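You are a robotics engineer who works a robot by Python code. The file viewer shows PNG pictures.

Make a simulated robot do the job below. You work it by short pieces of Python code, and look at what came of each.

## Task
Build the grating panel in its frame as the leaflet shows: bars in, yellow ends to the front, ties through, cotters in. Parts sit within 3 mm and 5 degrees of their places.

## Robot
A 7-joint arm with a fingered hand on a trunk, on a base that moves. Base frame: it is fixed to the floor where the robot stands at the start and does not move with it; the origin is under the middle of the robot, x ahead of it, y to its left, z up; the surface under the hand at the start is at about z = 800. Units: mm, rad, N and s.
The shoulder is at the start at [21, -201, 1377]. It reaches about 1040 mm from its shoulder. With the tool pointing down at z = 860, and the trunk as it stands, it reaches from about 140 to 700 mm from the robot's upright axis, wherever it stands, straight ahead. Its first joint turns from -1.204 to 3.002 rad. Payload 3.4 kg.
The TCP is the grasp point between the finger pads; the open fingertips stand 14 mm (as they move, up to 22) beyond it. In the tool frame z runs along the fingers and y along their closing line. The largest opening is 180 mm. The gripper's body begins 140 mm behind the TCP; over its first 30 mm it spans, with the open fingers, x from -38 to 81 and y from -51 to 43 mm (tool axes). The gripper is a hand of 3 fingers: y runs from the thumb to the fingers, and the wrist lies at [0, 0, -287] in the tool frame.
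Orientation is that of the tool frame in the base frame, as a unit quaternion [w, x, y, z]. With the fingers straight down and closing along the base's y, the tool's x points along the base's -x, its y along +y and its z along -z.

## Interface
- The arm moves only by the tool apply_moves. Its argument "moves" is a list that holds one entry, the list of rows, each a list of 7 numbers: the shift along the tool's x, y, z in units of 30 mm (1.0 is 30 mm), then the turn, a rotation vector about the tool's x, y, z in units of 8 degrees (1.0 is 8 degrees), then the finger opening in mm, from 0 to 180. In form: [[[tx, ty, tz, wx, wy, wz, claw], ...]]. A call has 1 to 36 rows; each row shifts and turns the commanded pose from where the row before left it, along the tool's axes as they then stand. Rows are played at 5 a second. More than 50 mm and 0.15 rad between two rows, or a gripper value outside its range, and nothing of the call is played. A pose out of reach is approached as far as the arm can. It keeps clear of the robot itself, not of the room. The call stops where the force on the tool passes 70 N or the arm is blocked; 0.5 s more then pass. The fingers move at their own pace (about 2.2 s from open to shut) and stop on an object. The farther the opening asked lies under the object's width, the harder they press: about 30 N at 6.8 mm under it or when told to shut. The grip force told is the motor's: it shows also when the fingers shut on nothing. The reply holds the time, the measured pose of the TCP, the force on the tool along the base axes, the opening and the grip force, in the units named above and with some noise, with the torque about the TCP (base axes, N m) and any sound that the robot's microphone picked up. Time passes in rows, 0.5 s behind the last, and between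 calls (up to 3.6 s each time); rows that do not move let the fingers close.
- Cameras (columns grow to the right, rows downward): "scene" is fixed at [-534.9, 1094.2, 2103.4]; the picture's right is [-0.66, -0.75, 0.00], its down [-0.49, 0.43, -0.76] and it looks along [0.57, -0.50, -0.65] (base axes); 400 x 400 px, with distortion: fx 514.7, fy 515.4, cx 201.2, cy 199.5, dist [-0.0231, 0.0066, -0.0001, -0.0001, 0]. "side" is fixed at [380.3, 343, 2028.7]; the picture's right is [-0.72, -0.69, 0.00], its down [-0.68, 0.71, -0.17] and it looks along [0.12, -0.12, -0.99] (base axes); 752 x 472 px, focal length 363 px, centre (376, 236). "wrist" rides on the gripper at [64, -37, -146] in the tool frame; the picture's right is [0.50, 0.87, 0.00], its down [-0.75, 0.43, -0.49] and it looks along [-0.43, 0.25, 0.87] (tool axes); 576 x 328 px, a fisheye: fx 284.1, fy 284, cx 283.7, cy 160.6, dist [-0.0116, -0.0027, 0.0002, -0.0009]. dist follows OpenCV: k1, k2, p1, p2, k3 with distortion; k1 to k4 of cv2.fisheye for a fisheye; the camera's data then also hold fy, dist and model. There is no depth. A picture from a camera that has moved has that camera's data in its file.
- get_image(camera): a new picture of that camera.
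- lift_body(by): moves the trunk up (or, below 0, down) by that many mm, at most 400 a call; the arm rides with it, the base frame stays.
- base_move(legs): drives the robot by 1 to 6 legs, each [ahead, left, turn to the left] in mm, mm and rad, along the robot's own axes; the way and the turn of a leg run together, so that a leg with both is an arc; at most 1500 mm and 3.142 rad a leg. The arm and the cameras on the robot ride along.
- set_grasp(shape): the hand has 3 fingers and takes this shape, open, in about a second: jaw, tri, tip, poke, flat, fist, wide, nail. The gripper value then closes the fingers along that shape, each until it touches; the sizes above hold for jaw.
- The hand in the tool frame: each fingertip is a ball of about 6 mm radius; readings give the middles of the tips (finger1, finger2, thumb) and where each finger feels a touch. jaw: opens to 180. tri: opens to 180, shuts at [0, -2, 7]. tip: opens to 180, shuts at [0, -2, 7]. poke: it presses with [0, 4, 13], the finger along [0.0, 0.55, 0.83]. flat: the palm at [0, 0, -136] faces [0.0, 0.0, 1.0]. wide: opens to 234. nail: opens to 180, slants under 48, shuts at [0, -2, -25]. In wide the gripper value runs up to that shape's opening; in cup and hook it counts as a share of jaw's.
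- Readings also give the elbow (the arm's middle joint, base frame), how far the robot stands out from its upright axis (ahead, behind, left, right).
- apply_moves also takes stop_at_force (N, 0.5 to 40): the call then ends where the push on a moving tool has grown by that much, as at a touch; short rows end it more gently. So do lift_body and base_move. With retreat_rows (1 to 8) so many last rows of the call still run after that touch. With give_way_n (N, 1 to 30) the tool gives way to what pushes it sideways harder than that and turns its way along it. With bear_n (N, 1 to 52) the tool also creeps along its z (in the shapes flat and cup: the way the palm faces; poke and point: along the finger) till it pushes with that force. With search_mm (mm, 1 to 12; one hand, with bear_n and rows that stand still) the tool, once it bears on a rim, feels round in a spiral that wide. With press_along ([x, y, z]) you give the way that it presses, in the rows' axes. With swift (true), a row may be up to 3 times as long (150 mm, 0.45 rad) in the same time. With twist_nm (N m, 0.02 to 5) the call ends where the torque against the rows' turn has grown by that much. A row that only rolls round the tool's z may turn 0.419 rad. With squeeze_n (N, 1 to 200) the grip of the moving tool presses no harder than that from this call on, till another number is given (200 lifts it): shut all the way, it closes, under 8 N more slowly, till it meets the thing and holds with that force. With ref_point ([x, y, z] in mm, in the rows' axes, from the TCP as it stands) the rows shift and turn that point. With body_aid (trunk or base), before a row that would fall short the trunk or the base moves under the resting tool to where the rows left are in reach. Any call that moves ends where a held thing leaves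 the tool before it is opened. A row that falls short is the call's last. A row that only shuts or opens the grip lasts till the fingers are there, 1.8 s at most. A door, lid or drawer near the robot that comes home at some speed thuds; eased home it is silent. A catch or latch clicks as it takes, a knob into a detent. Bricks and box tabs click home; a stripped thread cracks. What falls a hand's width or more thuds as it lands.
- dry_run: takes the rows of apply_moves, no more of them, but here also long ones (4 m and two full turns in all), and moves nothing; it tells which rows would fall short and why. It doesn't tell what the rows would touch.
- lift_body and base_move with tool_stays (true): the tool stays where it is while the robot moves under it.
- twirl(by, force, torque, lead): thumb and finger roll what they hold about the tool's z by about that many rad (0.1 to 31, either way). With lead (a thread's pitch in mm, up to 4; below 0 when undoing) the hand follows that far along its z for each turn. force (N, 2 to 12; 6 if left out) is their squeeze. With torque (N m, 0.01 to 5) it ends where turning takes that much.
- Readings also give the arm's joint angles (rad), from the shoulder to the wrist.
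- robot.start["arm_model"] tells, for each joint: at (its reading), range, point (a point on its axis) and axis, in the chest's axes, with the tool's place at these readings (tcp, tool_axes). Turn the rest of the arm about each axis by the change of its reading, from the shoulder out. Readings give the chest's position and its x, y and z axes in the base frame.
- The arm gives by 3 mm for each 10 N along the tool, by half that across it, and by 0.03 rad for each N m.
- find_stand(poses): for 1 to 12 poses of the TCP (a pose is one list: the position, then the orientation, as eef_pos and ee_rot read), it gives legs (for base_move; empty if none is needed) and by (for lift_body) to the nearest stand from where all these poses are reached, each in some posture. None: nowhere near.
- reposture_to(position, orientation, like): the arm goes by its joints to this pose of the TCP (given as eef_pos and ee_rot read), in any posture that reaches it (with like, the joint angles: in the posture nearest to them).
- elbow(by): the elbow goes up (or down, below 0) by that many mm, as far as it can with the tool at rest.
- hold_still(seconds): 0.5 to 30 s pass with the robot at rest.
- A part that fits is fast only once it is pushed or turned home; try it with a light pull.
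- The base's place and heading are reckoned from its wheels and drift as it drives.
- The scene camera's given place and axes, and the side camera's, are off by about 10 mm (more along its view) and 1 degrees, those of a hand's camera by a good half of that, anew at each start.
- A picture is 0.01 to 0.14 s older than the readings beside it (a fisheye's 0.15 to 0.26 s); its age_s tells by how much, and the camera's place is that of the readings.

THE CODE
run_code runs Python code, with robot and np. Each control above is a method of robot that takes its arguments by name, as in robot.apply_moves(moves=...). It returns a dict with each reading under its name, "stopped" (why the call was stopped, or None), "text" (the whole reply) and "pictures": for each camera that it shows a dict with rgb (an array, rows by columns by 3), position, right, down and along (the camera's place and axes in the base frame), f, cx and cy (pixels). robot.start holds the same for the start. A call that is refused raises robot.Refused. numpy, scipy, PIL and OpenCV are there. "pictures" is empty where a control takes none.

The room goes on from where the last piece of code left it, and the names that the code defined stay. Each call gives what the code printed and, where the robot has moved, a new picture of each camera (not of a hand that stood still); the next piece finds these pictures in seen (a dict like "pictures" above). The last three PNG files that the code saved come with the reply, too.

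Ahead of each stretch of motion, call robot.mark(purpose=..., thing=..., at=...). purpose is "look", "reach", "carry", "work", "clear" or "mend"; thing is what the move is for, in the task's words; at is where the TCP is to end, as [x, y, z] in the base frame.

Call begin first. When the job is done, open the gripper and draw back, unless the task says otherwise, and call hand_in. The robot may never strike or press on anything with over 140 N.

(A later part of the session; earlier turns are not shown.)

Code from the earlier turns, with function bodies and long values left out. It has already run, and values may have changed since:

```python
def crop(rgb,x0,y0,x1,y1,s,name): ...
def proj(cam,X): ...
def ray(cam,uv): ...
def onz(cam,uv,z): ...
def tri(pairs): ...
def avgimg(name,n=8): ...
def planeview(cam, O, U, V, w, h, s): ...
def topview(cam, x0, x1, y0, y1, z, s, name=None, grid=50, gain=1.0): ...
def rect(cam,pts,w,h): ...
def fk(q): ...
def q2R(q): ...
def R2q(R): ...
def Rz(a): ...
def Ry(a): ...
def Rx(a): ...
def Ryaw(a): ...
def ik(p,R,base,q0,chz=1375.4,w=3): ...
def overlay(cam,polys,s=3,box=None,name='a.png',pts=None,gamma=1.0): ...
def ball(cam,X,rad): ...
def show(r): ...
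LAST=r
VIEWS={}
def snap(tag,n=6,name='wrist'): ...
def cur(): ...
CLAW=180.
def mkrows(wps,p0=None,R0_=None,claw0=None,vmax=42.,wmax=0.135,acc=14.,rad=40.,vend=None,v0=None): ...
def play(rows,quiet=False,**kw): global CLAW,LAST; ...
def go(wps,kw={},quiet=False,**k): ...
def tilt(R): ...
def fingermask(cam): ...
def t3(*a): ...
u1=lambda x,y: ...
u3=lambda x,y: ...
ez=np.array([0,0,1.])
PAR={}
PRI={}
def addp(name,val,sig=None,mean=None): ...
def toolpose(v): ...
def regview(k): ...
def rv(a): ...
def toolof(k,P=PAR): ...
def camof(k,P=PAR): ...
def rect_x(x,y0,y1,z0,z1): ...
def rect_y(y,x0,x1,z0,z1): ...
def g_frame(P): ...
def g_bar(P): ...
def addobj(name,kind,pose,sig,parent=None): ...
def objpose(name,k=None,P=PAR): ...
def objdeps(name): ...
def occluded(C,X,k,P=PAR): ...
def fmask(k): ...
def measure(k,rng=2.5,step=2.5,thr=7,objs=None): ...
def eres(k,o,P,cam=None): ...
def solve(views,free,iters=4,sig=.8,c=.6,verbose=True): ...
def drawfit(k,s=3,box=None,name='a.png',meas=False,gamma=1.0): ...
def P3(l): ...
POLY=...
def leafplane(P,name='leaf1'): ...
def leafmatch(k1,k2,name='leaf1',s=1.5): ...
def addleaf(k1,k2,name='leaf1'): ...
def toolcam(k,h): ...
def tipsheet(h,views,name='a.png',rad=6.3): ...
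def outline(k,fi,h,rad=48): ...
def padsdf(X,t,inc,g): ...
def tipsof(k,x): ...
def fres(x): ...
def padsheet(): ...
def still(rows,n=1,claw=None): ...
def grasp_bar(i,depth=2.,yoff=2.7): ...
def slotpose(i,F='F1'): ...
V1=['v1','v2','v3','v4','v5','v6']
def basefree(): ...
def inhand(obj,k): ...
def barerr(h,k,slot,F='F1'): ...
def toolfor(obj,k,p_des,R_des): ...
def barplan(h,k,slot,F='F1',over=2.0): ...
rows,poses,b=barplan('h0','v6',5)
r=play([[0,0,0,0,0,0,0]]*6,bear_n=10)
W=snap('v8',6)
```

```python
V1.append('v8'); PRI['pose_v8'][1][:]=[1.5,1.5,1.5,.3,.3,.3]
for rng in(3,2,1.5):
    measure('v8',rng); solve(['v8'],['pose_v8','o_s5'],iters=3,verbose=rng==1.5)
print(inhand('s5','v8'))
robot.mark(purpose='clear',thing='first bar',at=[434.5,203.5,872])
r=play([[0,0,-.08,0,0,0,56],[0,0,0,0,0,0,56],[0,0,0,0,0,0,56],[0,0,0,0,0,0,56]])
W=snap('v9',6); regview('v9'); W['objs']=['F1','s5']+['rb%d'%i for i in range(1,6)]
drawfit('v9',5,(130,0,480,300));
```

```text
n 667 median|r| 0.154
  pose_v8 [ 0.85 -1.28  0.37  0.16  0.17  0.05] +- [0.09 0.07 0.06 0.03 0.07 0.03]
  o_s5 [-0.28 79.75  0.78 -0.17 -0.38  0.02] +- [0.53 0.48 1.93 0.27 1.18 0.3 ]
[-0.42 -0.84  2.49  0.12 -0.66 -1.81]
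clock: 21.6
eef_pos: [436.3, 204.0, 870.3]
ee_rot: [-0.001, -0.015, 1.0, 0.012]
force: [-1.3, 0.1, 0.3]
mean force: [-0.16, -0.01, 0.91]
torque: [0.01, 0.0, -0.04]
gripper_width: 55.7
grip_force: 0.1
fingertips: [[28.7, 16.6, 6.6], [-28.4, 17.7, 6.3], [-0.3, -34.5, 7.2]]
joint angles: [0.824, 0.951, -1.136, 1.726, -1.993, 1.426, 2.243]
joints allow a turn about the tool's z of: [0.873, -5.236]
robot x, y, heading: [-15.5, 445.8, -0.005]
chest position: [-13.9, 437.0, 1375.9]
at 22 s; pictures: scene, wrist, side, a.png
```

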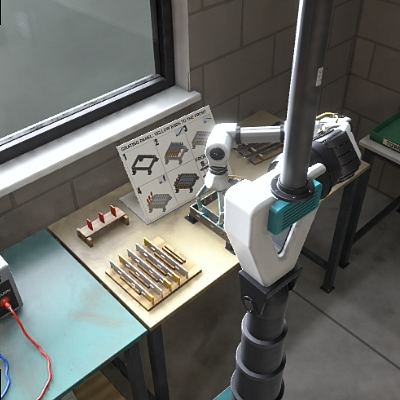

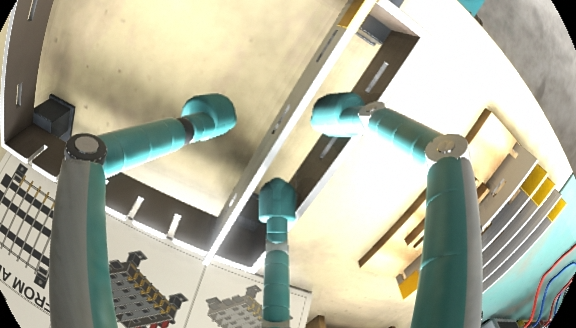

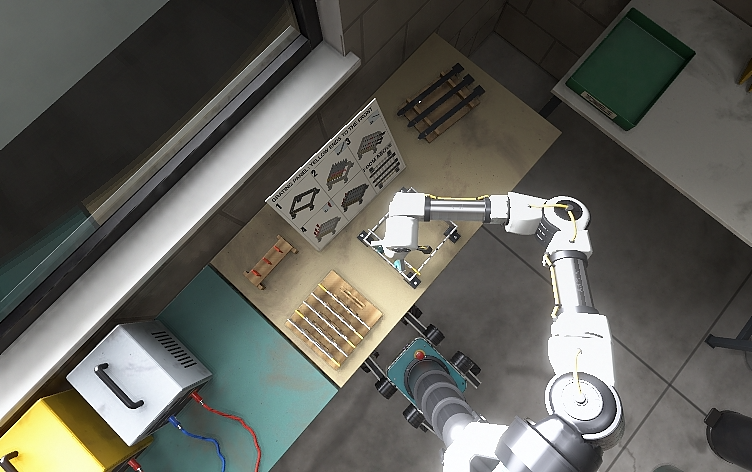

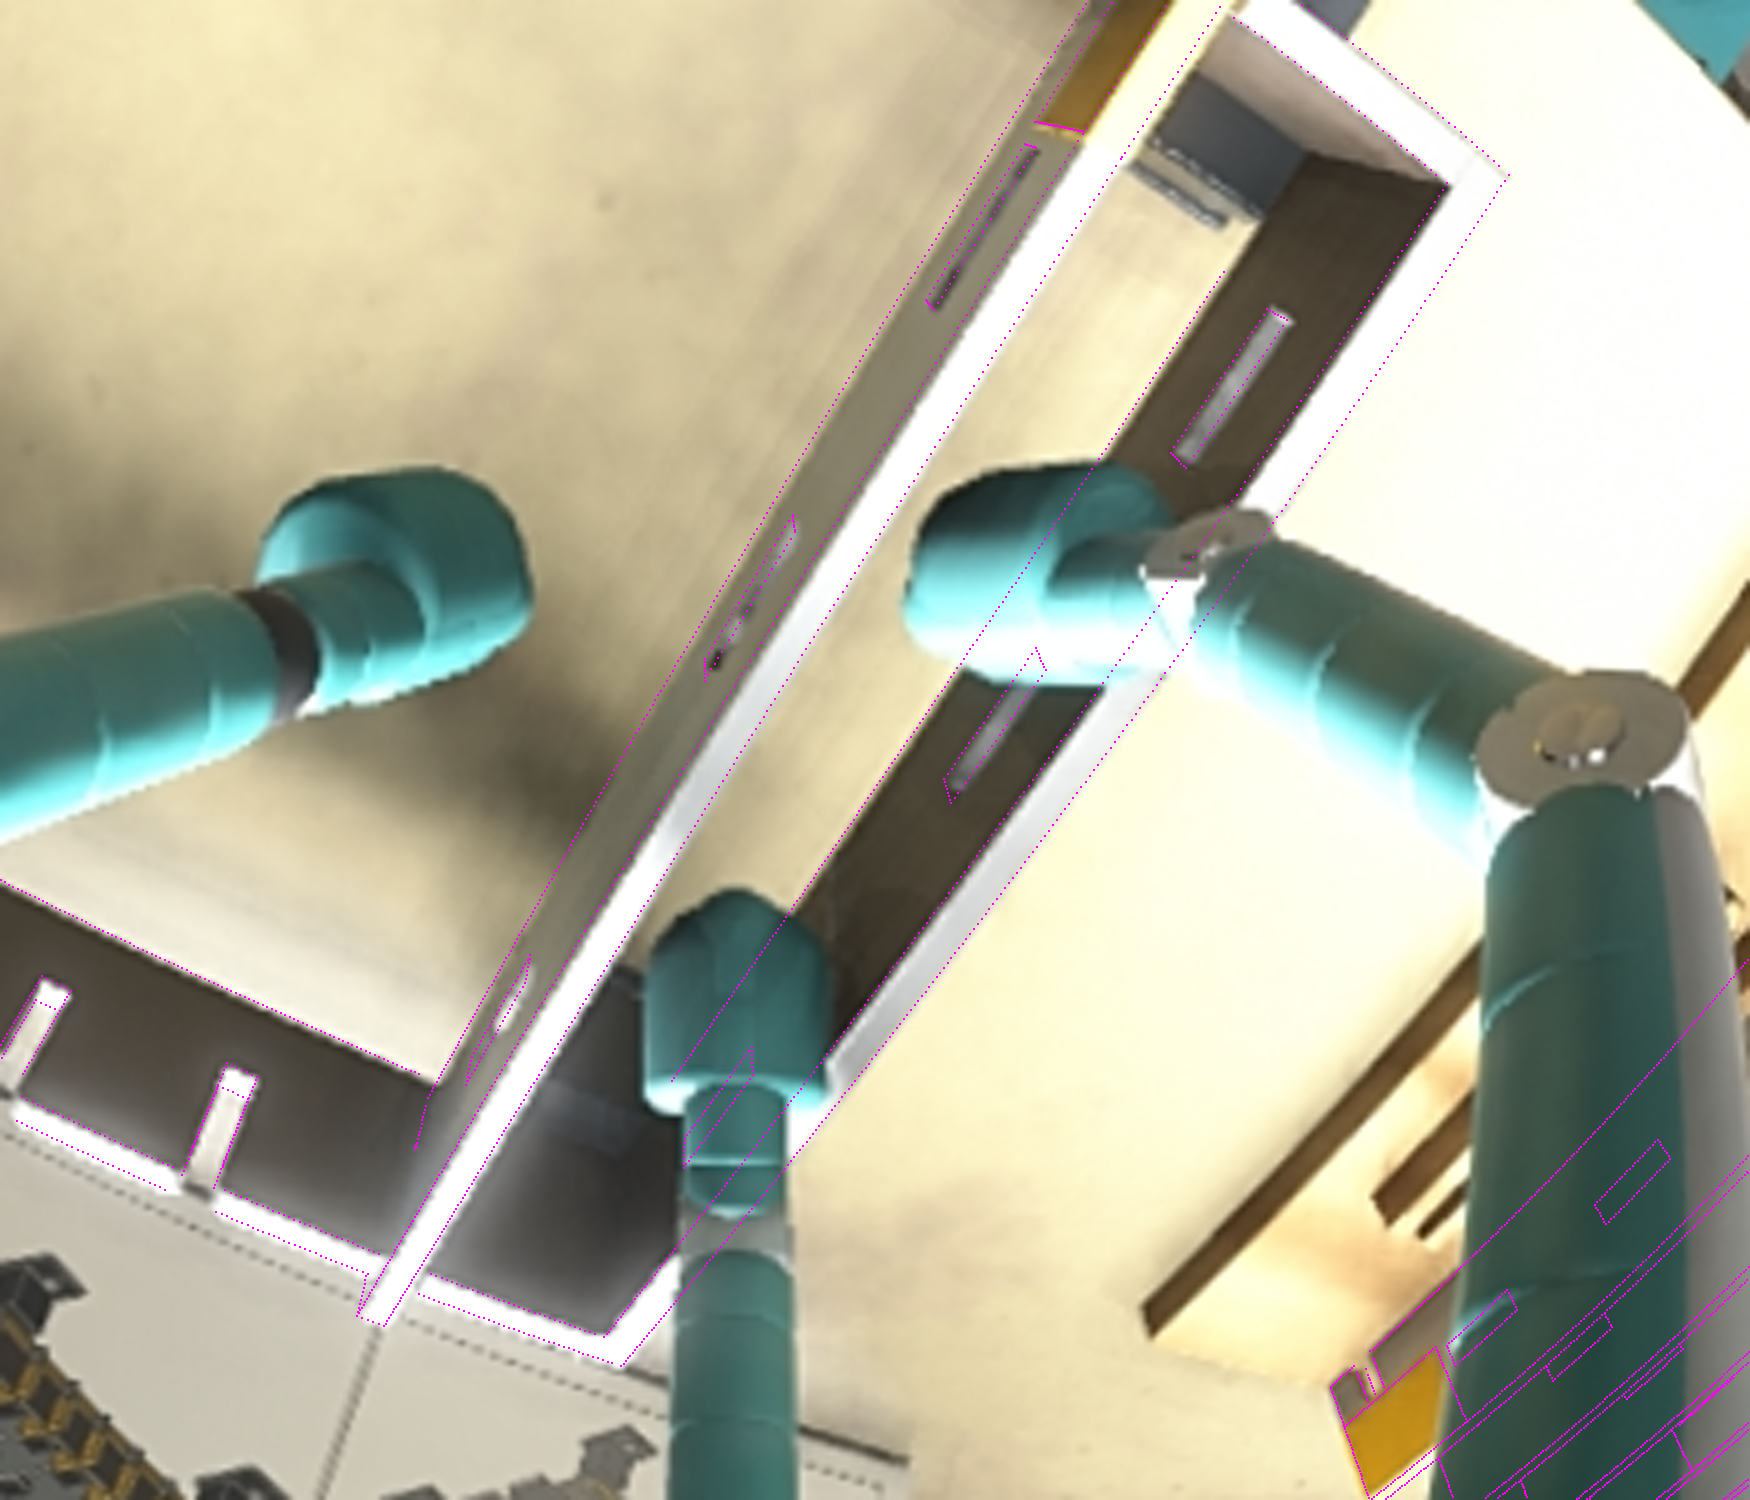

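```python
def view(tag,objs,poly=None,n=6,sig=None,occ=[]):
    W=snap(tag,n); regview(tag); W['objs']=list(objs); W['occ']=list(occ)
    if poly is not None: W['polys']=POLY[poly]
    PRI['pose_'+tag][1][:]=sig or [.7,.7,.7,.15,.15,.15]
    return W
def fit(k,free=[],rngs=(3,2,1.5),verbose=True):
    for rng in rngs:
        measure(k,rng); solve([k],['pose_'+k]+free,iters=3,verbose=verbose if rng==rngs[-1] else False)
VIEWS['v9']['polys']=POLY[36]; PRI['pose_v9'][1][:]=[.7,.7,.7,.15,.15,.15]; V1.append('v9')
PRI['o_s5'][1][:]=[1,1,1,.5,.3,2]
fit('v9',['o_s5'])
def grasp_bar(i,depth=2.,yoff=2.0):
    q=PAR['o_rb%d'%i]; R=Ryaw(q[3]); return q[:3]+R[:,1]*yoff-depth*ez,R
def to_bar(i,k,op=26):
    g,Rg=grasp_bar(i); p0,R0_=toolof(k); y0=tilt(R0_)[0]; y1=PAR['o_rb%d'%i][3]
    up=p0*[1,1,0]+[0,0,915]; ov=g*[1,1,0]+[0,0,905]
    if y1>90: mid=[((up+ov)/2+[0,0,15],Ryaw((y0+y1)/2),40)]
    else: mid=[]
    w=[(up,Ryaw(y0),CLAW,25)]+mid+[(ov,Rg,op),(g+[0,0,20],Rg,op,20),(g,Rg,op,9)]
    return mkrows(w,p0,R0_,CLAW,vmax=42,wmax=.146,acc=13,rad=25)+(g,)
rows,poses,g=to_bar(1,'v9'); print(len(rows)); print(np.array([np.r_[p,tilt(R)] for p,R in poses]))
print(robot.dry_run(moves=[rows[:36]])['text'])
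```

```text
n 680 median|r| 0.154
  pose_v9 [ 0.01 -0.59 -0.15  0.23  0.16  0.02] +- [0.08 0.06 0.07 0.03 0.07 0.03]
  o_s5 [-0.32 79.9  -0.08 -0.11 -0.04  0.17] +- [0.28 0.22 0.81 0.08 0.28 0.2 ]
30
[[ 436.3   203.34  882.28    1.82    0.15    1.21]
 [ 436.29  203.8   903.48    1.82    0.05    0.36]
 [ 436.19  207.73  915.06    5.24    0.      0.  ]
 [ 435.93  217.14  916.21   12.78    0.      0.  ]
 [ 435.66  227.4   917.1    20.92    0.      0.  ]
 [ 435.38  237.65  918.     29.05    0.      0.  ]
 [ 435.1   247.91  918.9    37.19    0.      0.  ]
 [ 434.83  258.16  919.79   45.33    0.      0.  ]
 [ 434.55  268.42  920.69   53.47    0.      0.  ]
 [ 434.27  278.67  921.58   61.61    0.      0.  ]
 [ 434.    288.93  922.48   69.75    0.      0.  ]
 [ 433.72  299.19  923.38   77.89    0.      0.  ]
 [ 433.44  309.44  924.27   86.03    0.      0.  ]
 [ 433.17  319.7   924.46   94.17    0.      0.  ]
 [ 432.89  329.95  922.87  102.31    0.      0.  ]
 [ 432.61  340.21  921.08  110.45    0.      0.  ]
 [ 432.34  350.46  919.28  118.59    0.      0.  ]
 [ 432.06  360.72  917.49  126.73    0.      0.  ]
 [ 431.79  370.97  915.7   134.87    0.      0.  ]
 [ 431.51  381.23  913.9   143.01    0.      0.  ]
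 [ 431.23  391.48  912.11  151.15    0.      0.  ]
 [ 430.96  401.74  910.32  159.29    0.      0.  ]
 [ 430.68  411.99  908.53  167.43    0.      0.  ]
 [ 430.41  422.11  906.76  175.46    0.      0.  ]
 [ 430.21  429.52  903.96 -178.36    0.      0.  ]
 [ 430.14  431.94  892.56 -176.56    0.      0.  ]
 [ 430.14  432.17  874.02 -176.56    0.      0.  ]
 [ 430.14  432.17  861.58 -176.56    0.      0.  ]
 [ 430.14  432.17  852.82 -176.56    0.      0.  ]
 [ 430.14  432.17  844.89 -176.56    0.      0.  ]]
every row is in reach
fingertips at the last pose, as now bent (base frame): [[460.0, 417.0, 838.0], [402.0, 413.0, 838.0], [428.0, 466.0, 838.0]]
at 22 s; pictures: scene, wrist, side
```

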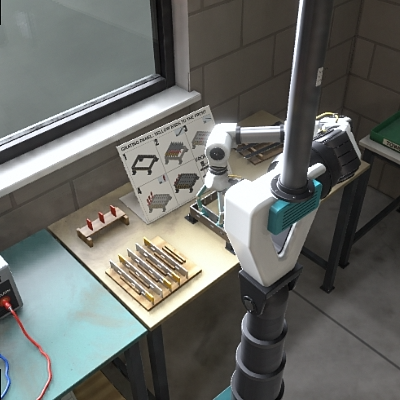

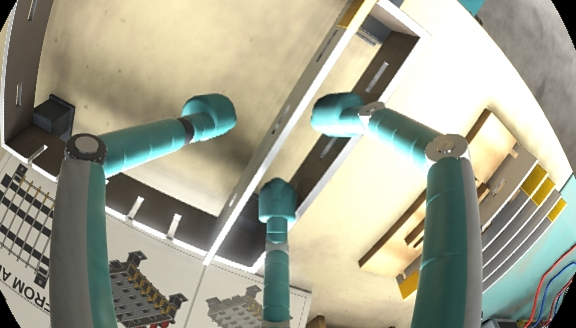

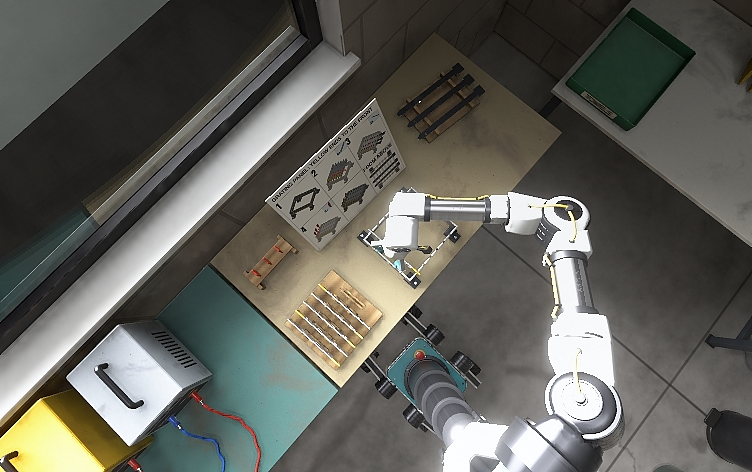

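```python
robot.mark(purpose='reach',thing='second bar',at=g.tolist())
r=play(still(rows,2)); print(r['stopped'],tilt(cur()[1]))
view('v10',['F1','s5']+['rb%d'%i for i in range(1,6)],30)
drawfit('v10',3);
```

```text
clock: 28.3
eef_pos: [431.1, 432.2, 845.6]
ee_rot: [-0.002, 1.0, 0.027, 0.002]
force: [0.3, 0.5, -0.3]
mean force: [0.2, 0.1, -0.27]
torque: [0.04, 0.01, -0.03]
gripper_width: 25.4
grip_force: 0.1
fingertips: [[16.0, 8.9, 7.0], [-16.7, 9.1, 6.8], [0.5, -20.6, 7.3]]
joint angles: [1.093, 0.452, -1.552, 1.578, -2.012, 1.386, -0.468]
joints allow a turn about the tool's z of: [4.014, -2.618]
robot x, y, heading: [-15.6, 445.8, -0.005]
chest position: [-12.8, 439.8, 1378.0]
None [-176.91    0.24   -0.22]
at 28 s; pictures: scene, wrist, side, a.png
```

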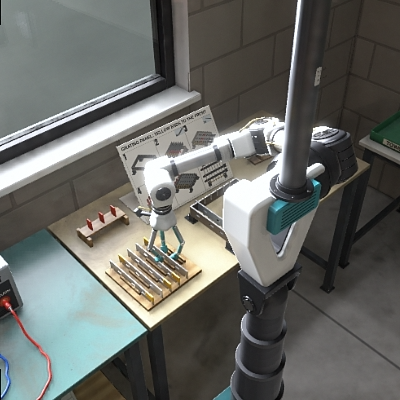

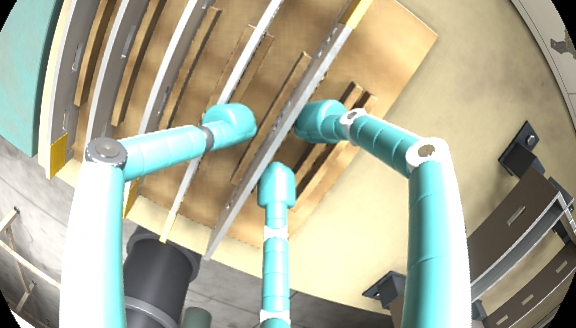

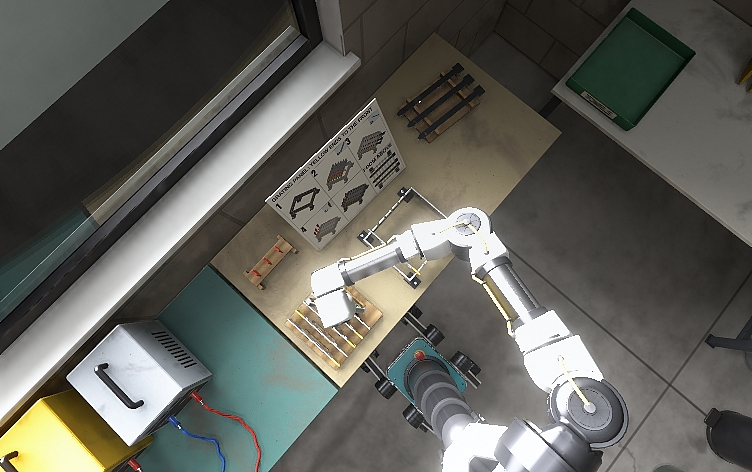

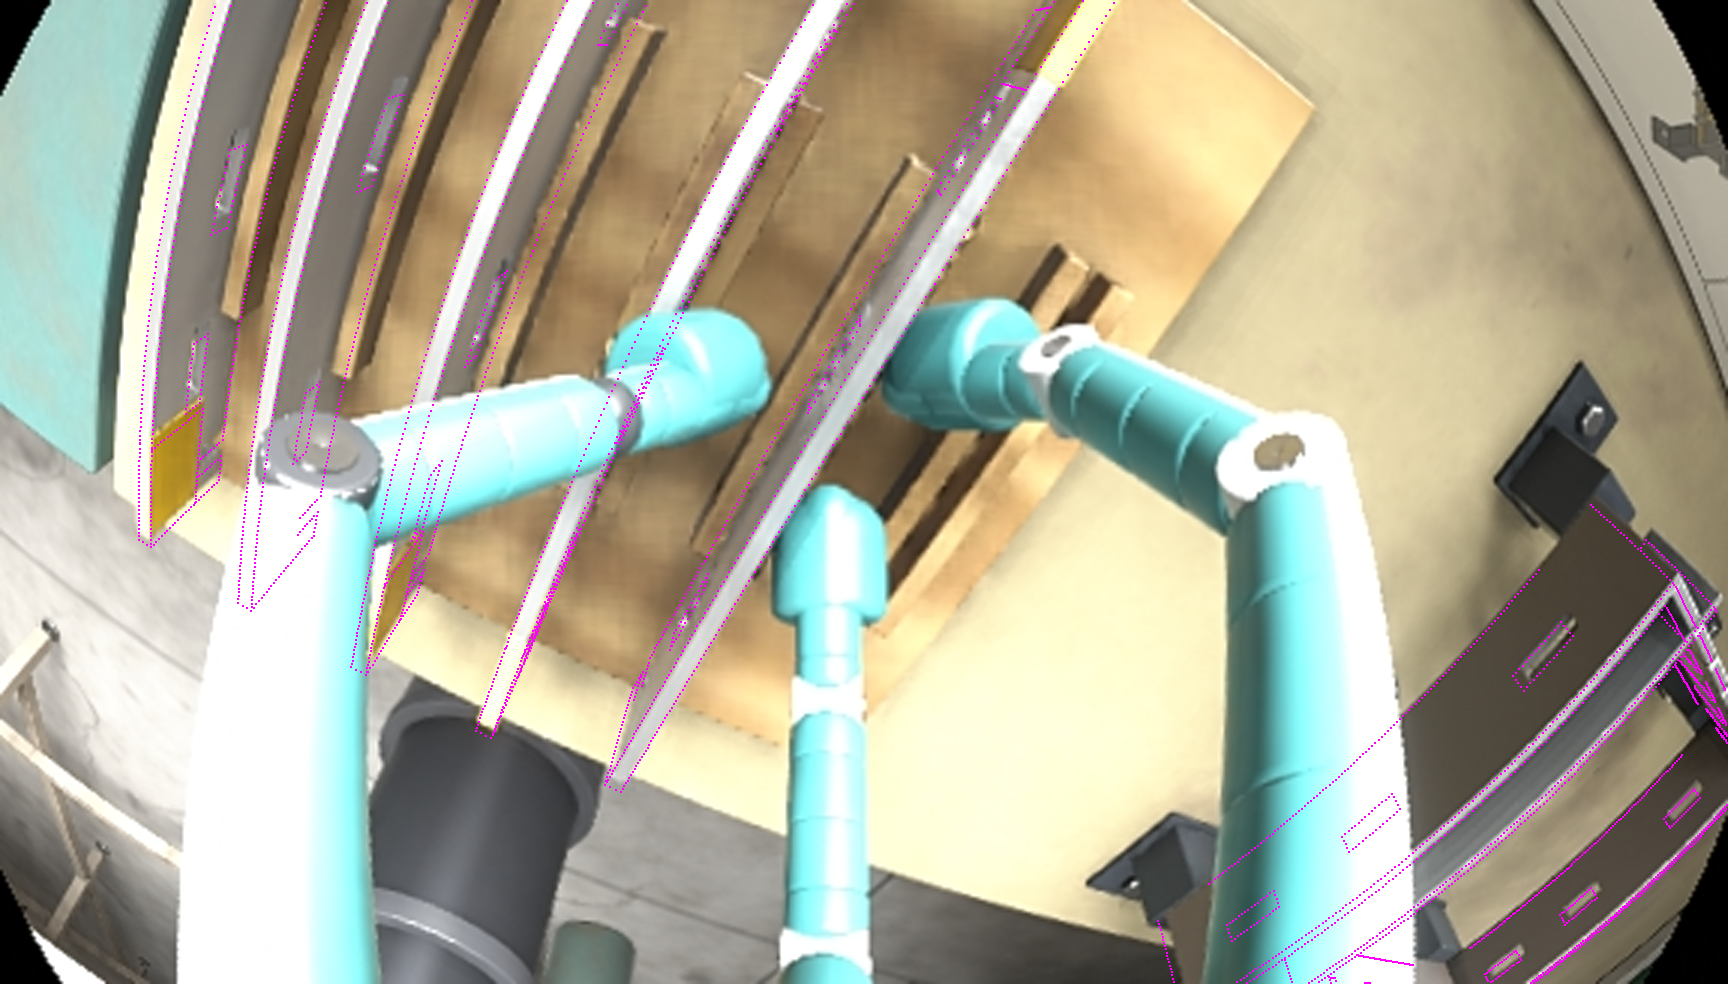

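```python
V1.append('v10'); PRI['pose_v10'][1][:]=[3,3,2,.4,.4,.4]
fit('v10',rngs=(5,4,2.5,1.5))
PRI['pose_v10'][1][:]=[.6,.6,.6,.15,.15,.15]
for k in V1:
    if k not in('v7','v8'): PRI['pose_'+k][1][3:]=.13
def globalfit(extra=[],verbose=['he','o_','fdim','bdim','win']):
    fr=['he','leaf1','fdim','win','bdim']+['o_'+o for k in V1 for o in VIEWS[k]['objs']]+['pose_'+k for k in V1]+extra
    solve(V1,fr,iters=3,verbose=verbose)
globalfit(); 
for k in V1: measure(k,1.5)
globalfit(verbose=True)
print(inhand('rb1','v10'))
```

```text
n 659 median|r| 0.234
  pose_v10 [-3.45 -0.03 -0.09 -0.3   0.12 -0.02] +- [0.12 0.04 0.07 0.02 0.08 0.02]
n 7295 median|r| 0.146
  he [0.62 5.21 7.52 0.04 0.06 0.2 ] +- [0.39 0.39 1.   0.06 0.06 0.12]
  fdim [197.38 234.1    5.39  39.6   31.92   4.88  23.96] +- [0.33 0.39 0.05 0.1  0.07 0.15 0.23]
  win [-61.97 -12.    58.17  20.67   6.27  17.77] +- [0.19 0.18 0.19 0.19 0.08 0.08]
  bdim [215.84   4.29  35.81  95.91   6.02  11.5   32.68  22.99  17.86] +- [0.41 0.04 0.16 0.21 0.22 2.   0.11 0.15 0.09]
  o_F1 [438.79 122.17 874.53   1.87  -0.02  -0.06] +- [0.54 0.47 1.04 0.11 0.06 0.06]
  o_rb0 [433.44 398.4  846.99   3.34   0.03   0.48] +- [0.42 0.34 1.08 0.13 0.09 0.17]
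  o_rb1 [431.7  434.26 847.27 183.36   0.01  -0.09] +- [0.37 0.35 1.04 0.12 0.07 0.16]
  o_rb2 [429.18 470.08 847.35   3.35   0.01   0.07] +- [0.4  0.39 1.05 0.13 0.08 0.2 ]
  o_rb3 [426.93 506.08 847.09   3.38  -0.03   0.47] +- [0.44 0.43 1.06 0.14 0.08 0.23]
  o_rb4 [425.03 541.87 847.33 183.47  -0.01  -0.04] +- [0.5  0.5  1.07 0.16 0.09 0.32]
  o_rb5 [422.68 577.74 847.17   3.4   -0.04   1.22] +- [0.55 0.56 1.08 0.16 0.08 0.36]
  o_h0 [ 1.23 -0.96  1.46  0.01 -0.16 -1.49] +- [0.44 0.39 0.39 0.17 0.66 0.25]
  o_h0b [ 1.49 -0.8   1.48 -0.23  0.99 -1.92] +- [0.48 0.43 1.2  0.21 0.81 0.28]
  o_s5 [-0.03 79.87  0.21 -0.04 -0.07  0.04] +- [0.18 0.19 0.48 0.07 0.24 0.16]
n 7300 median|r| 0.143
  he [0.66 5.04 7.56 0.02 0.04 0.15] +- [0.39 0.39 0.99 0.06 0.06 0.12]
  leaf1 [614.47   0.7   30.11] +- [1.26 0.31 0.27]
  fdim [197.55 234.24   5.41  39.61  31.93   4.93  23.95] +- [0.33 0.39 0.05 0.1  0.07 0.16 0.23]
  win [-62.05 -12.05  58.23  20.66   6.29  17.78] +- [0.18 0.17 0.18 0.18 0.08 0.08]
  bdim [216.05   4.3   35.84  96.     6.04  11.5   32.73  23.    17.87] +- [0.41 0.04 0.16 0.21 0.22 2.   0.11 0.15 0.09]
  o_F1 [438.95 122.12 874.4    1.92  -0.01  -0.07] +- [0.54 0.47 1.02 0.11 0.06 0.06]
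  o_rb0 [433.42 398.34 846.86   3.39   0.03   0.54] +- [0.42 0.34 1.07 0.13 0.09 0.17]
  o_rb1 [431.64 434.3  847.01 183.4    0.03  -0.14] +- [0.37 0.35 1.03 0.12 0.07 0.16]
  o_rb2 [429.07 470.21 847.01   3.36  -0.02   0.12] +- [0.4  0.39 1.04 0.13 0.08 0.2 ]
  o_rb3 [426.8  506.2  846.9    3.39  -0.03   0.5 ] +- [0.44 0.43 1.05 0.14 0.08 0.24]
  o_rb4 [424.85 542.06 847.14 183.44  -0.01  -0.11] +- [0.5  0.5  1.06 0.16 0.09 0.32]
  o_rb5 [422.49 577.95 847.04   3.39  -0.03   1.23] +- [0.55 0.56 1.07 0.16 0.08 0.36]
  o_h0 [ 1.26 -1.01  1.46  0.07 -0.1  -1.46] +- [0.44 0.39 0.39 0.17 0.65 0.25]
  o_h0b [ 1.55 -0.87  1.52 -0.15  1.08 -1.83] +- [0.47 0.42 1.19 0.2  0.79 0.28]
  o_s5 [-0.08 79.92  0.24 -0.05 -0.09  0.05] +- [0.18 0.19 0.46 0.07 0.24 0.15]
  pose_v1 [-0.09 -0.44 -0.63 -0.06 -0.14 -0.06] +- [0.41 0.38 0.38 0.06 0.07 0.05]
  pose_v2 [ 0.38 -0.71 -0.3  -0.03 -0.01 -0.04] +- [0.26 0.27 0.26 0.06 0.06 0.05]
  pose_v3 [ 0.13  0.65  0.21 -0.02  0.09 -0.1 ] +- [0.31 0.3  0.25 0.06 0.07 0.05]
  pose_v4 [ 0.29  0.45  1.27 -0.09  0.1   0.12] +- [0.31 0.3  0.26 0.06 0.07 0.05]
  pose_v5 [-0.05 -0.42 -0.8  -0.08  0.13  0.12] +- [0.31 0.3  0.26 0.06 0.07 0.05]
  pose_v6 [-0.27  0.77  0.5   0.04 -0.15  0.02] +- [0.28 0.26 0.24 0.06 0.08 0.05]
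  pose_v7 [ 0.03  0.85  0.1   0.13 -0.02  0.02] +- [0.29 0.26 0.24 0.06 0.09 0.05]
  pose_v8 [ 0.68 -0.94  0.11  0.02  0.03  0.02] +- [0.29 0.26 0.24 0.06 0.09 0.05]
  pose_v9 [-0.14 -0.26 -0.38  0.09  0.05 -0.  ] +- [0.28 0.26 0.24 0.06 0.08 0.05]
  pose_v10 [-0.46  0.08  0.13 -0.1   0.03 -0.05] +- [0.56 0.57 0.27 0.1  0.1  0.06]
[-1.   -2.    1.79  0.34 -0.09 -0.08]
at 28 s; pictures: none, as the robot has not moved
```

```python
def carry_bar(i,k,slot,name,hover=9.):
    ih=inhand('rb%d'%i,k)
    robot.mark(purpose='reach',thing=name,at=toolof(k)[0].tolist())
    r=play([[0,0,0,0,0,0,0]],quiet=True); print('grip',r['gripper_width'],r['grip_force'],r['force'])
    assert 2<r['gripper_width']<7
    sp,yw=slotpose(slot); Rh=Ryaw(yw); hov=sp+Rz(yw)@np.array([-ih[0]-.4,1.0,36-ih[2]+hover])
    p0,R0_=toolof(k); y0=tilt(R0_)[0]%360
    w=[(p0+[0,0,22],None,0,10),(p0+[0,0,92],None,0,30)]
    if 90<y0<270: w+=[((p0+hov)/2*[1,1,0]+[0,0,942],Ryaw((y0+yw)/2),0)]
    w+=[(hov+[0,0,22],Rh,0),(hov,Rh,0,14)]
    rows,poses=mkrows(w,p0,R0_,0,vmax=42,wmax=.146,acc=11,rad=28)
    print(len(rows),hov); assert len(rows)<=34
    robot.mark(purpose='carry',thing=name,at=hov.tolist())
    r=play(still(rows,2)); print(r['stopped'],tilt(cur()[1]))
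    addobj('h%d'%i,'bar',[ih[0],-1.0,ih[2]-.2,0,0,-1],[.8,2,.4,3,1.5,5],'tool')
PLACED=['s5']
carry_bar(1,'v10',4,'second bar')
view('v11',['F1','h1']+PLACED+['rb%d'%i for i in range(2,6)],0)
fit('v11',['o_h1']); barerr('h1','v11',4)
drawfit('v11',3);
```

```text
grip 3.8 30.0 [1.0, 0.5, 0.0]
30 [437.91 171.   917.56]
clock: 36.8
eef_pos: [436.7, 170.3, 918.7]
ee_rot: [-0.001, -0.019, 1.0, 0.0]
force: [0.3, -0.3, -3.0]
mean force: [-0.05, 0.29, -2.98]
torque: [-0.01, -0.03, -0.02]
gripper_width: 3.9
grip_force: 30.1
fingertips: [[3.9, 4.0, 6.2], [-3.2, 4.3, 7.0], [0.1, -6.0, 5.2]]
touch: [-, -, [-0.4, -3.4, 6.4]]
joint angles: [0.901, 1.035, -1.129, 1.78, -1.927, 1.491, 2.213]
joints allow a turn about the tool's z of: [0.873, -5.236]
robot x, y, heading: [-15.6, 445.8, -0.005]
chest position: [-12.4, 437.1, 1374.2]
None [2.18 0.11 0.  ]
n 726 median|r| 0.144
  pose_v11 [-0.24  0.12  1.06  0.04 -0.   -0.03] +- [0.14 0.08 0.09 0.04 0.08 0.03]
  o_h1 [-1.67 -0.84  1.66  1.1  -0.82 -3.05] +- [0.32 0.1  0.39 0.08 0.47 0.2 ]
front bottom [-1.19 -4.49  9.47] top [-1.74 -2.7  45.26]
back  bottom [-1.26  0.03 12.19] top [-1.81  1.82 47.98]
at 37 s; pictures: scene, wrist, side, a.png
```

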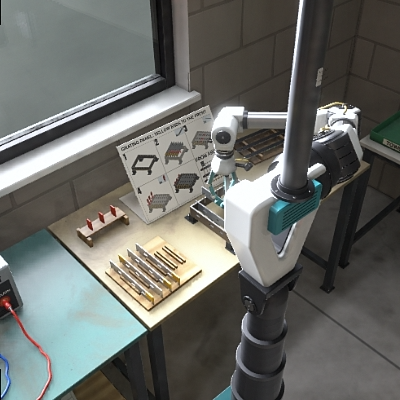

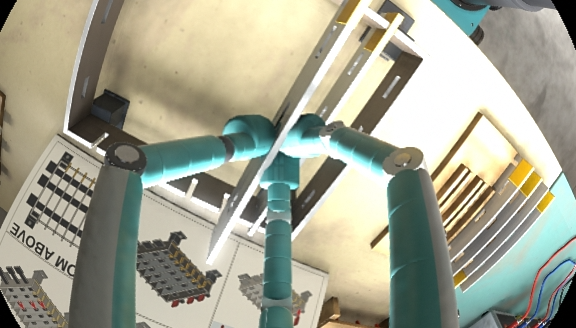

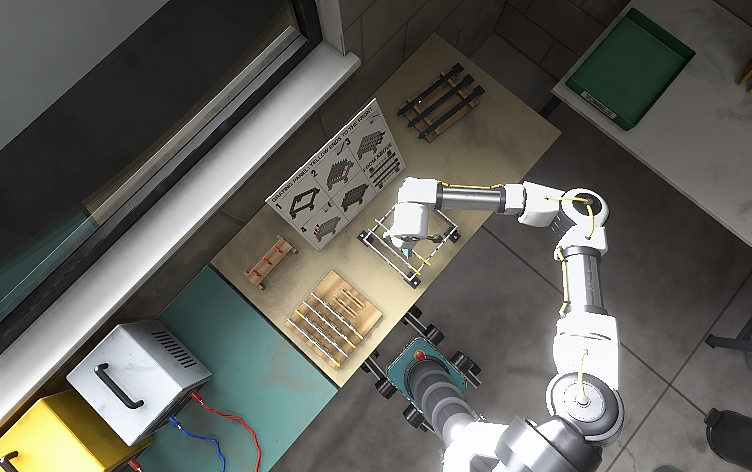

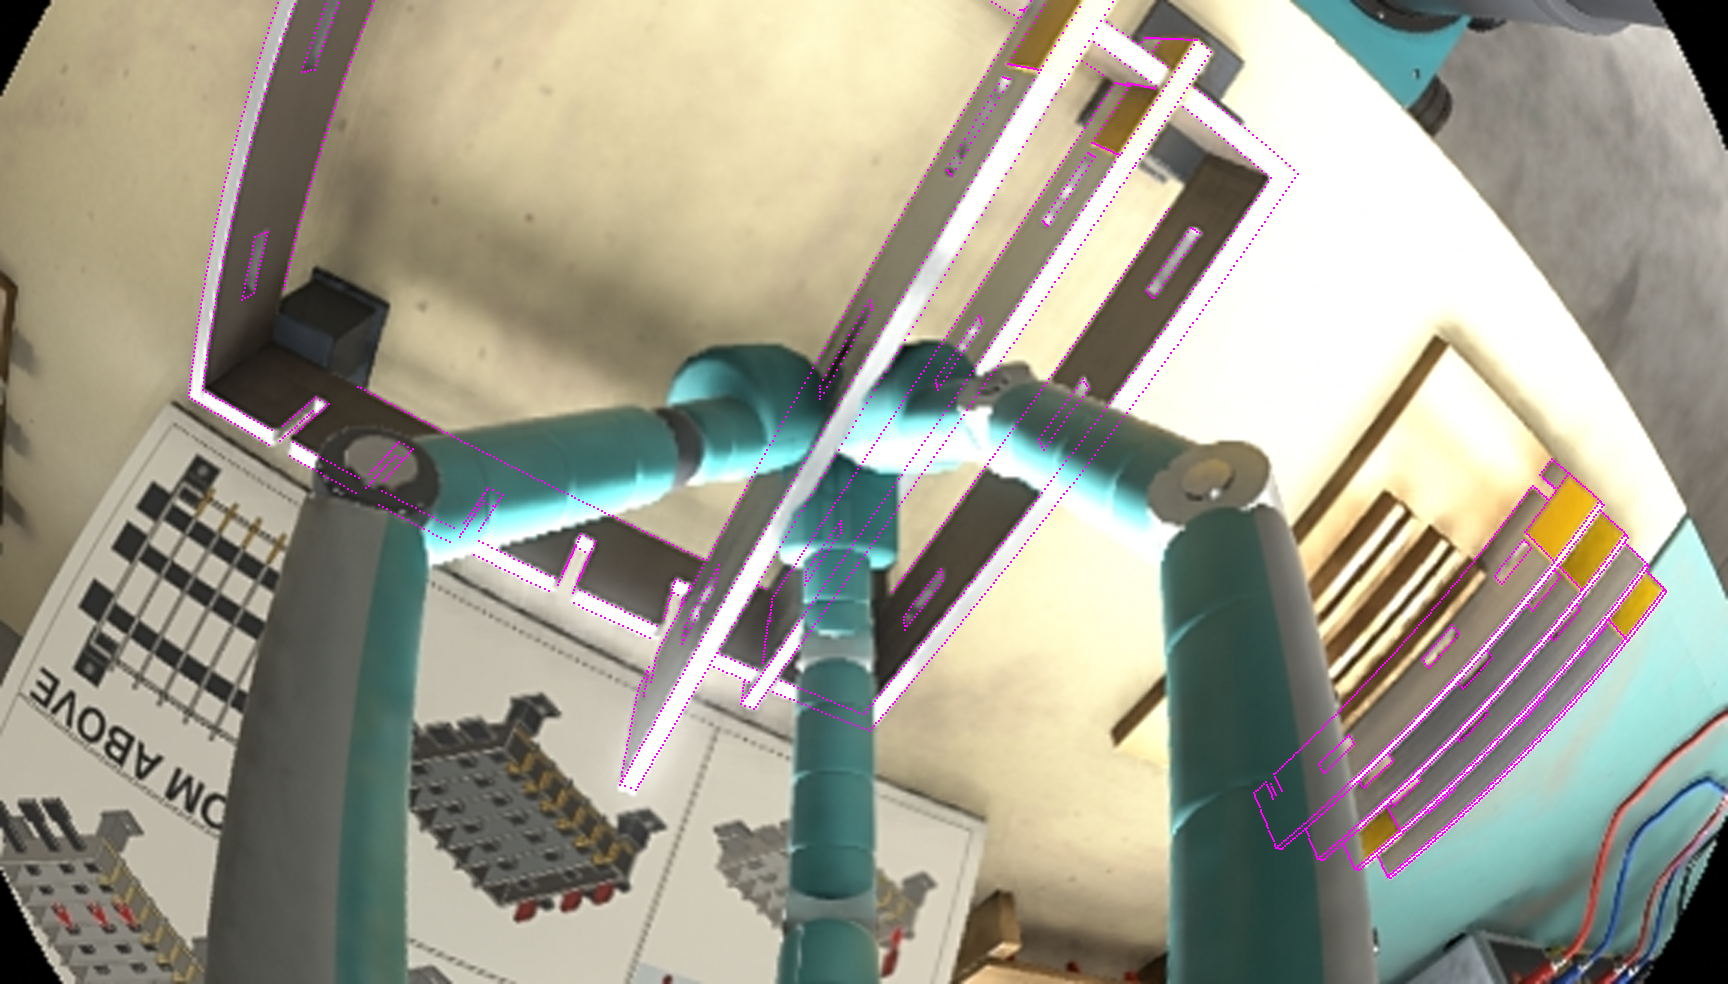

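```python
def seat_bar(i,k,slot,name,dx=-.2):
    h='h%d'%i; sp,yw=slotpose(slot); Rd=Rz(yw); sp=sp+Rd[:,0]*dx; tp,tR=toolof(k); ztop=objpose(h,k)[0][2]-sp[2]
    a,Ra=toolfor(h,k,sp+ez*min(ztop-5,39),Rd); b,_=toolfor(h,k,sp-ez*2.5,Rd)
    rows,poses=mkrows([(a,Ra,0,3.5),(b,Ra,0)],tp,tR,0,vmax=4.8,wmax=.03,acc=2.5,rad=3,vend=2)
    robot.mark(purpose='carry',thing=name,at=b.tolist())
    r=play(still(rows,2),stop_at_force=14); print(len(rows),r['stopped'],tilt(cur()[1]),'seat z',b[2]+2.5)
    addobj('s%d'%slot,'bar',[0,(slot-2.5)*PAR['fdim'][4],0,0,0,0],[2,2,10,1,5,3],'F1')
seat_bar(1,'v11',4,'second bar')
view('v12',['F1','s4']+PLACED+['rb%d'%i for i in range(2,6)],0,sig=[1.2,1.2,1.2,.25,.25,.25])
fit('v12',['o_s4']); drawfit('v12',3);
```

```text
clock: 39.8
eef_pos: [438.4, 172.4, 870.9]
ee_rot: [-0.007, -0.007, 1.0, 0.025]
force: [-2.0, 1.0, 2.2]
mean force: [-2.54, 0.65, 2.7]
torque: [0.0, -0.01, -0.04]
gripper_width: 4.3
grip_force: 30.3
fingertips: [[3.9, 4.0, 6.2], [-2.1, 4.2, 5.6], [0.1, -6.0, 5.2]]
touch: [-, -, [0.2, -2.4, 4.4]]
joint angles: [0.843, 1.016, -1.162, 1.682, -1.918, 1.37, 2.169]
joints allow a turn about the tool's z of: [0.873, -5.061]
robot x, y, heading: [-15.6, 445.8, -0.005]
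chest position: [-14.3, 438.0, 1376.2]
12 None [0.82 0.78 2.87] seat z 872.7063331410164
n 832 median|r| 0.126
  pose_v12 [ 0.44 -0.63 -0.48  0.03 -0.05  0.  ] +- [0.07 0.06 0.06 0.03 0.06 0.03]
  o_s4 [-0.16 47.7   0.2  -0.13 -0.43 -0.17] +- [0.4  0.34 1.25 0.2  0.81 0.25]
at 40 s; pictures: scene, wrist, side, a.png
```

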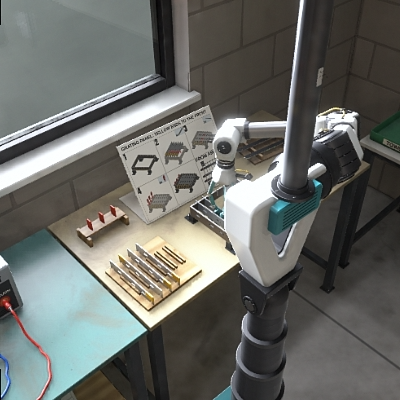

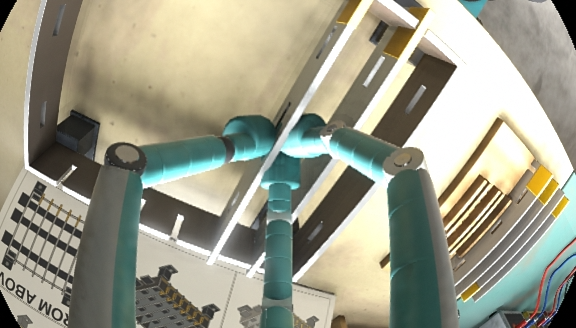

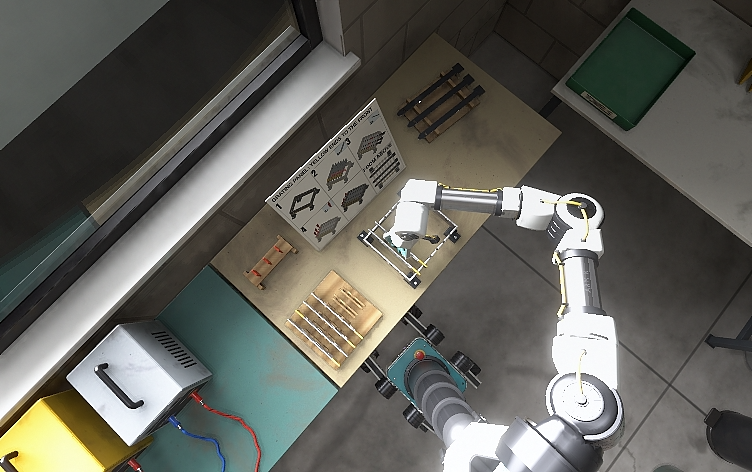

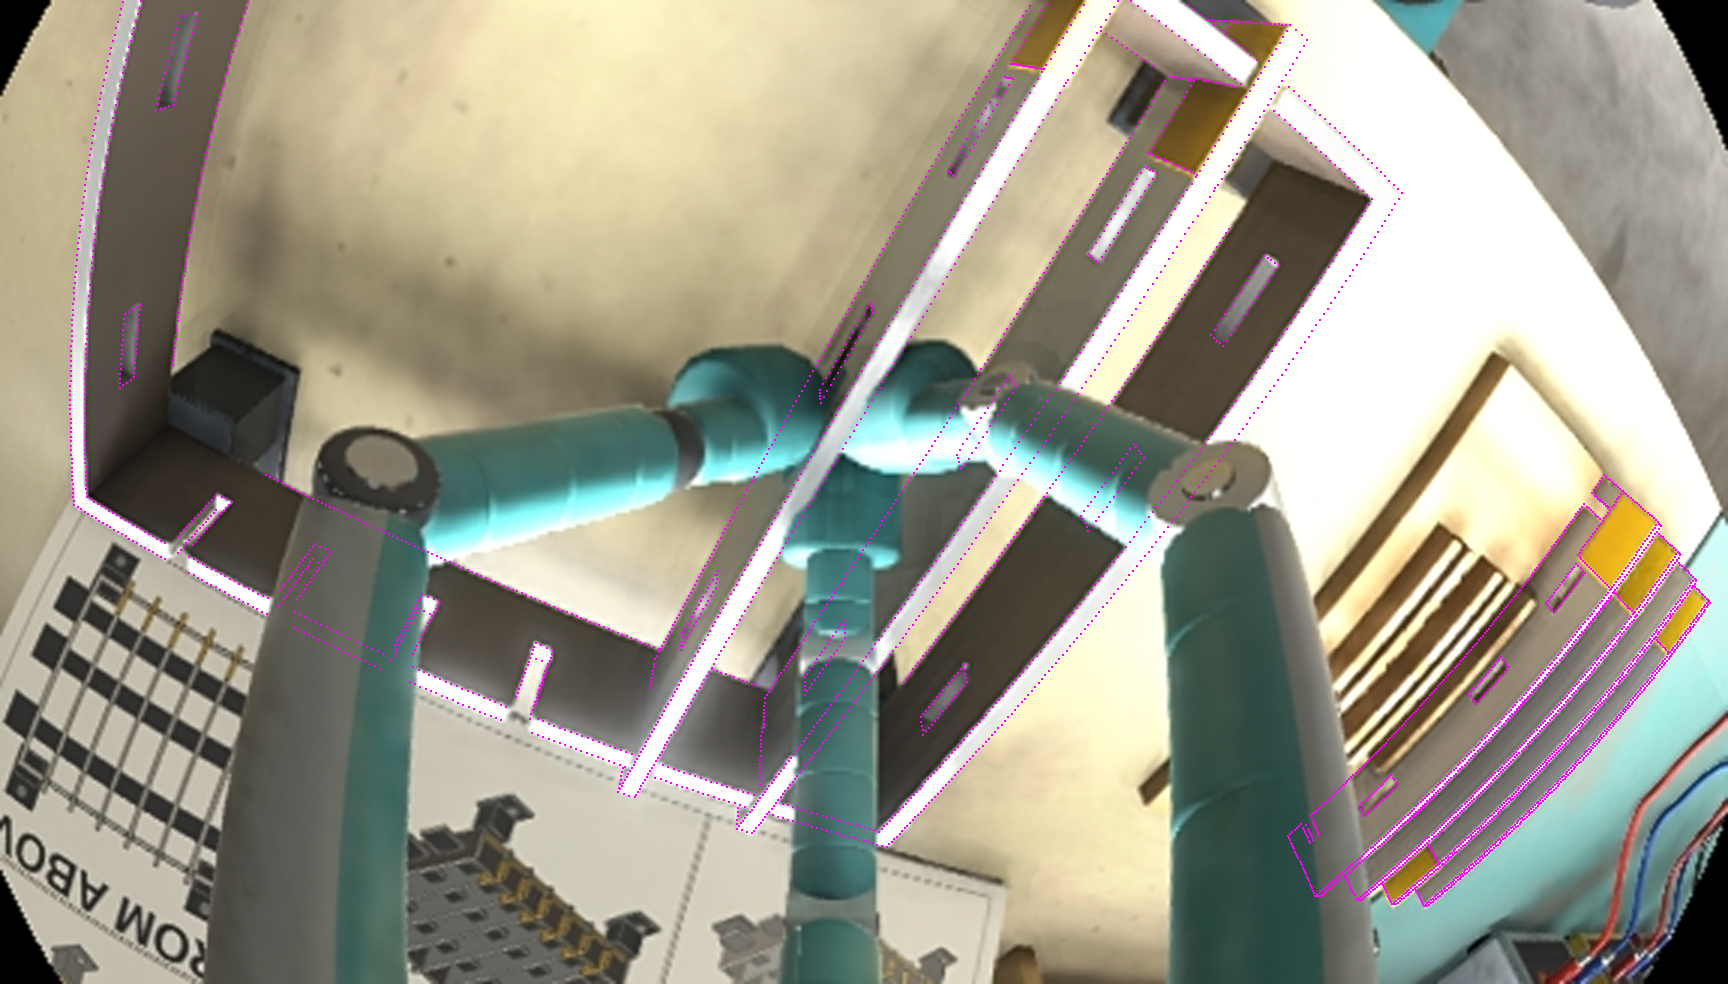

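```python
def next_bar(i,k,prev,name,op=26):
    g,Rg=grasp_bar(i); p0,R0_=toolof(k); F=np.array(LAST.get('mean force',LAST['force'])); p0=p0-F*[.35,.35,.45]
    y0=tilt(R0_)[0]; y1=PAR['o_rb%d'%i][3]
    up=p0*[1,1,0]+[0,0,912]; ov=g*[1,1,0]+[0,0,900]
    mid=[((up+ov)/2+[0,0,12],Ryaw((y0+y1)/2),op)] if y1>90 else []
    w=[(up,Ryaw(y0),op,25)]+mid+[(ov,Rg,op),(g+[0,0,20],Rg,op,20),(g,Rg,op,9)]
    rows,poses=mkrows(w,p0,R0_,op,vmax=42,wmax=.146,acc=12,rad=22)
    robot.mark(purpose='clear',thing=prev,at=p0.tolist())
    play([[0,0,0,0,0,0,op]],quiet=True); print('released',LAST['eef_pos'],p0,LAST['gripper_width'])
    robot.mark(purpose='reach',thing=name,at=g.tolist())
    r=play(still(rows,2)); print(len(rows),r['stopped'],tilt(cur()[1]),g)
PLACED.append('s4'); V1+=['v11','v12']
next_bar(2,'v12','second bar','third bar')
view('v13',['F1']+PLACED+['rb%d'%i for i in range(2,6)],30)
fit('v13'); print(inhand('rb2','v13')); drawfit('v13',3);
```

```text
released [438.1, 172.2, 870.8] [439.96 170.58 869.47] 29.2
clock: 46.1
eef_pos: [428.8, 472.1, 844.3]
ee_rot: [-0.004, -0.027, 1.0, 0.002]
force: [0.8, -0.4, -0.4]
mean force: [0.33, -0.13, 0.3]
torque: [0.0, 0.01, 0.04]
gripper_width: 29.2
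grip_force: 0.1
fingertips: [[16.7, 9.8, 7.1], [-16.8, 9.6, 7.2], [0.1, -19.5, 7.4]]
joint angles: [0.909, 0.347, -1.293, 1.536, -2.187, 1.566, 2.615]
joints allow a turn about the tool's z of: [0.873, -5.76]
robot x, y, heading: [-15.6, 445.7, -0.005]
chest position: [-13.5, 440.8, 1374.5]
15 None [3.09 0.45 0.24] [428.95 472.21 845.01]
n 654 median|r| 0.162
  pose_v13 [-0.3  -0.   -0.03 -0.02  0.02 -0.07] +- [0.12 0.06 0.17 0.08 0.07 0.04]
[ 0.86 -2.04  2.49  0.32 -0.36 -0.09]
at 46 s; pictures: scene, wrist, side, a.png
```

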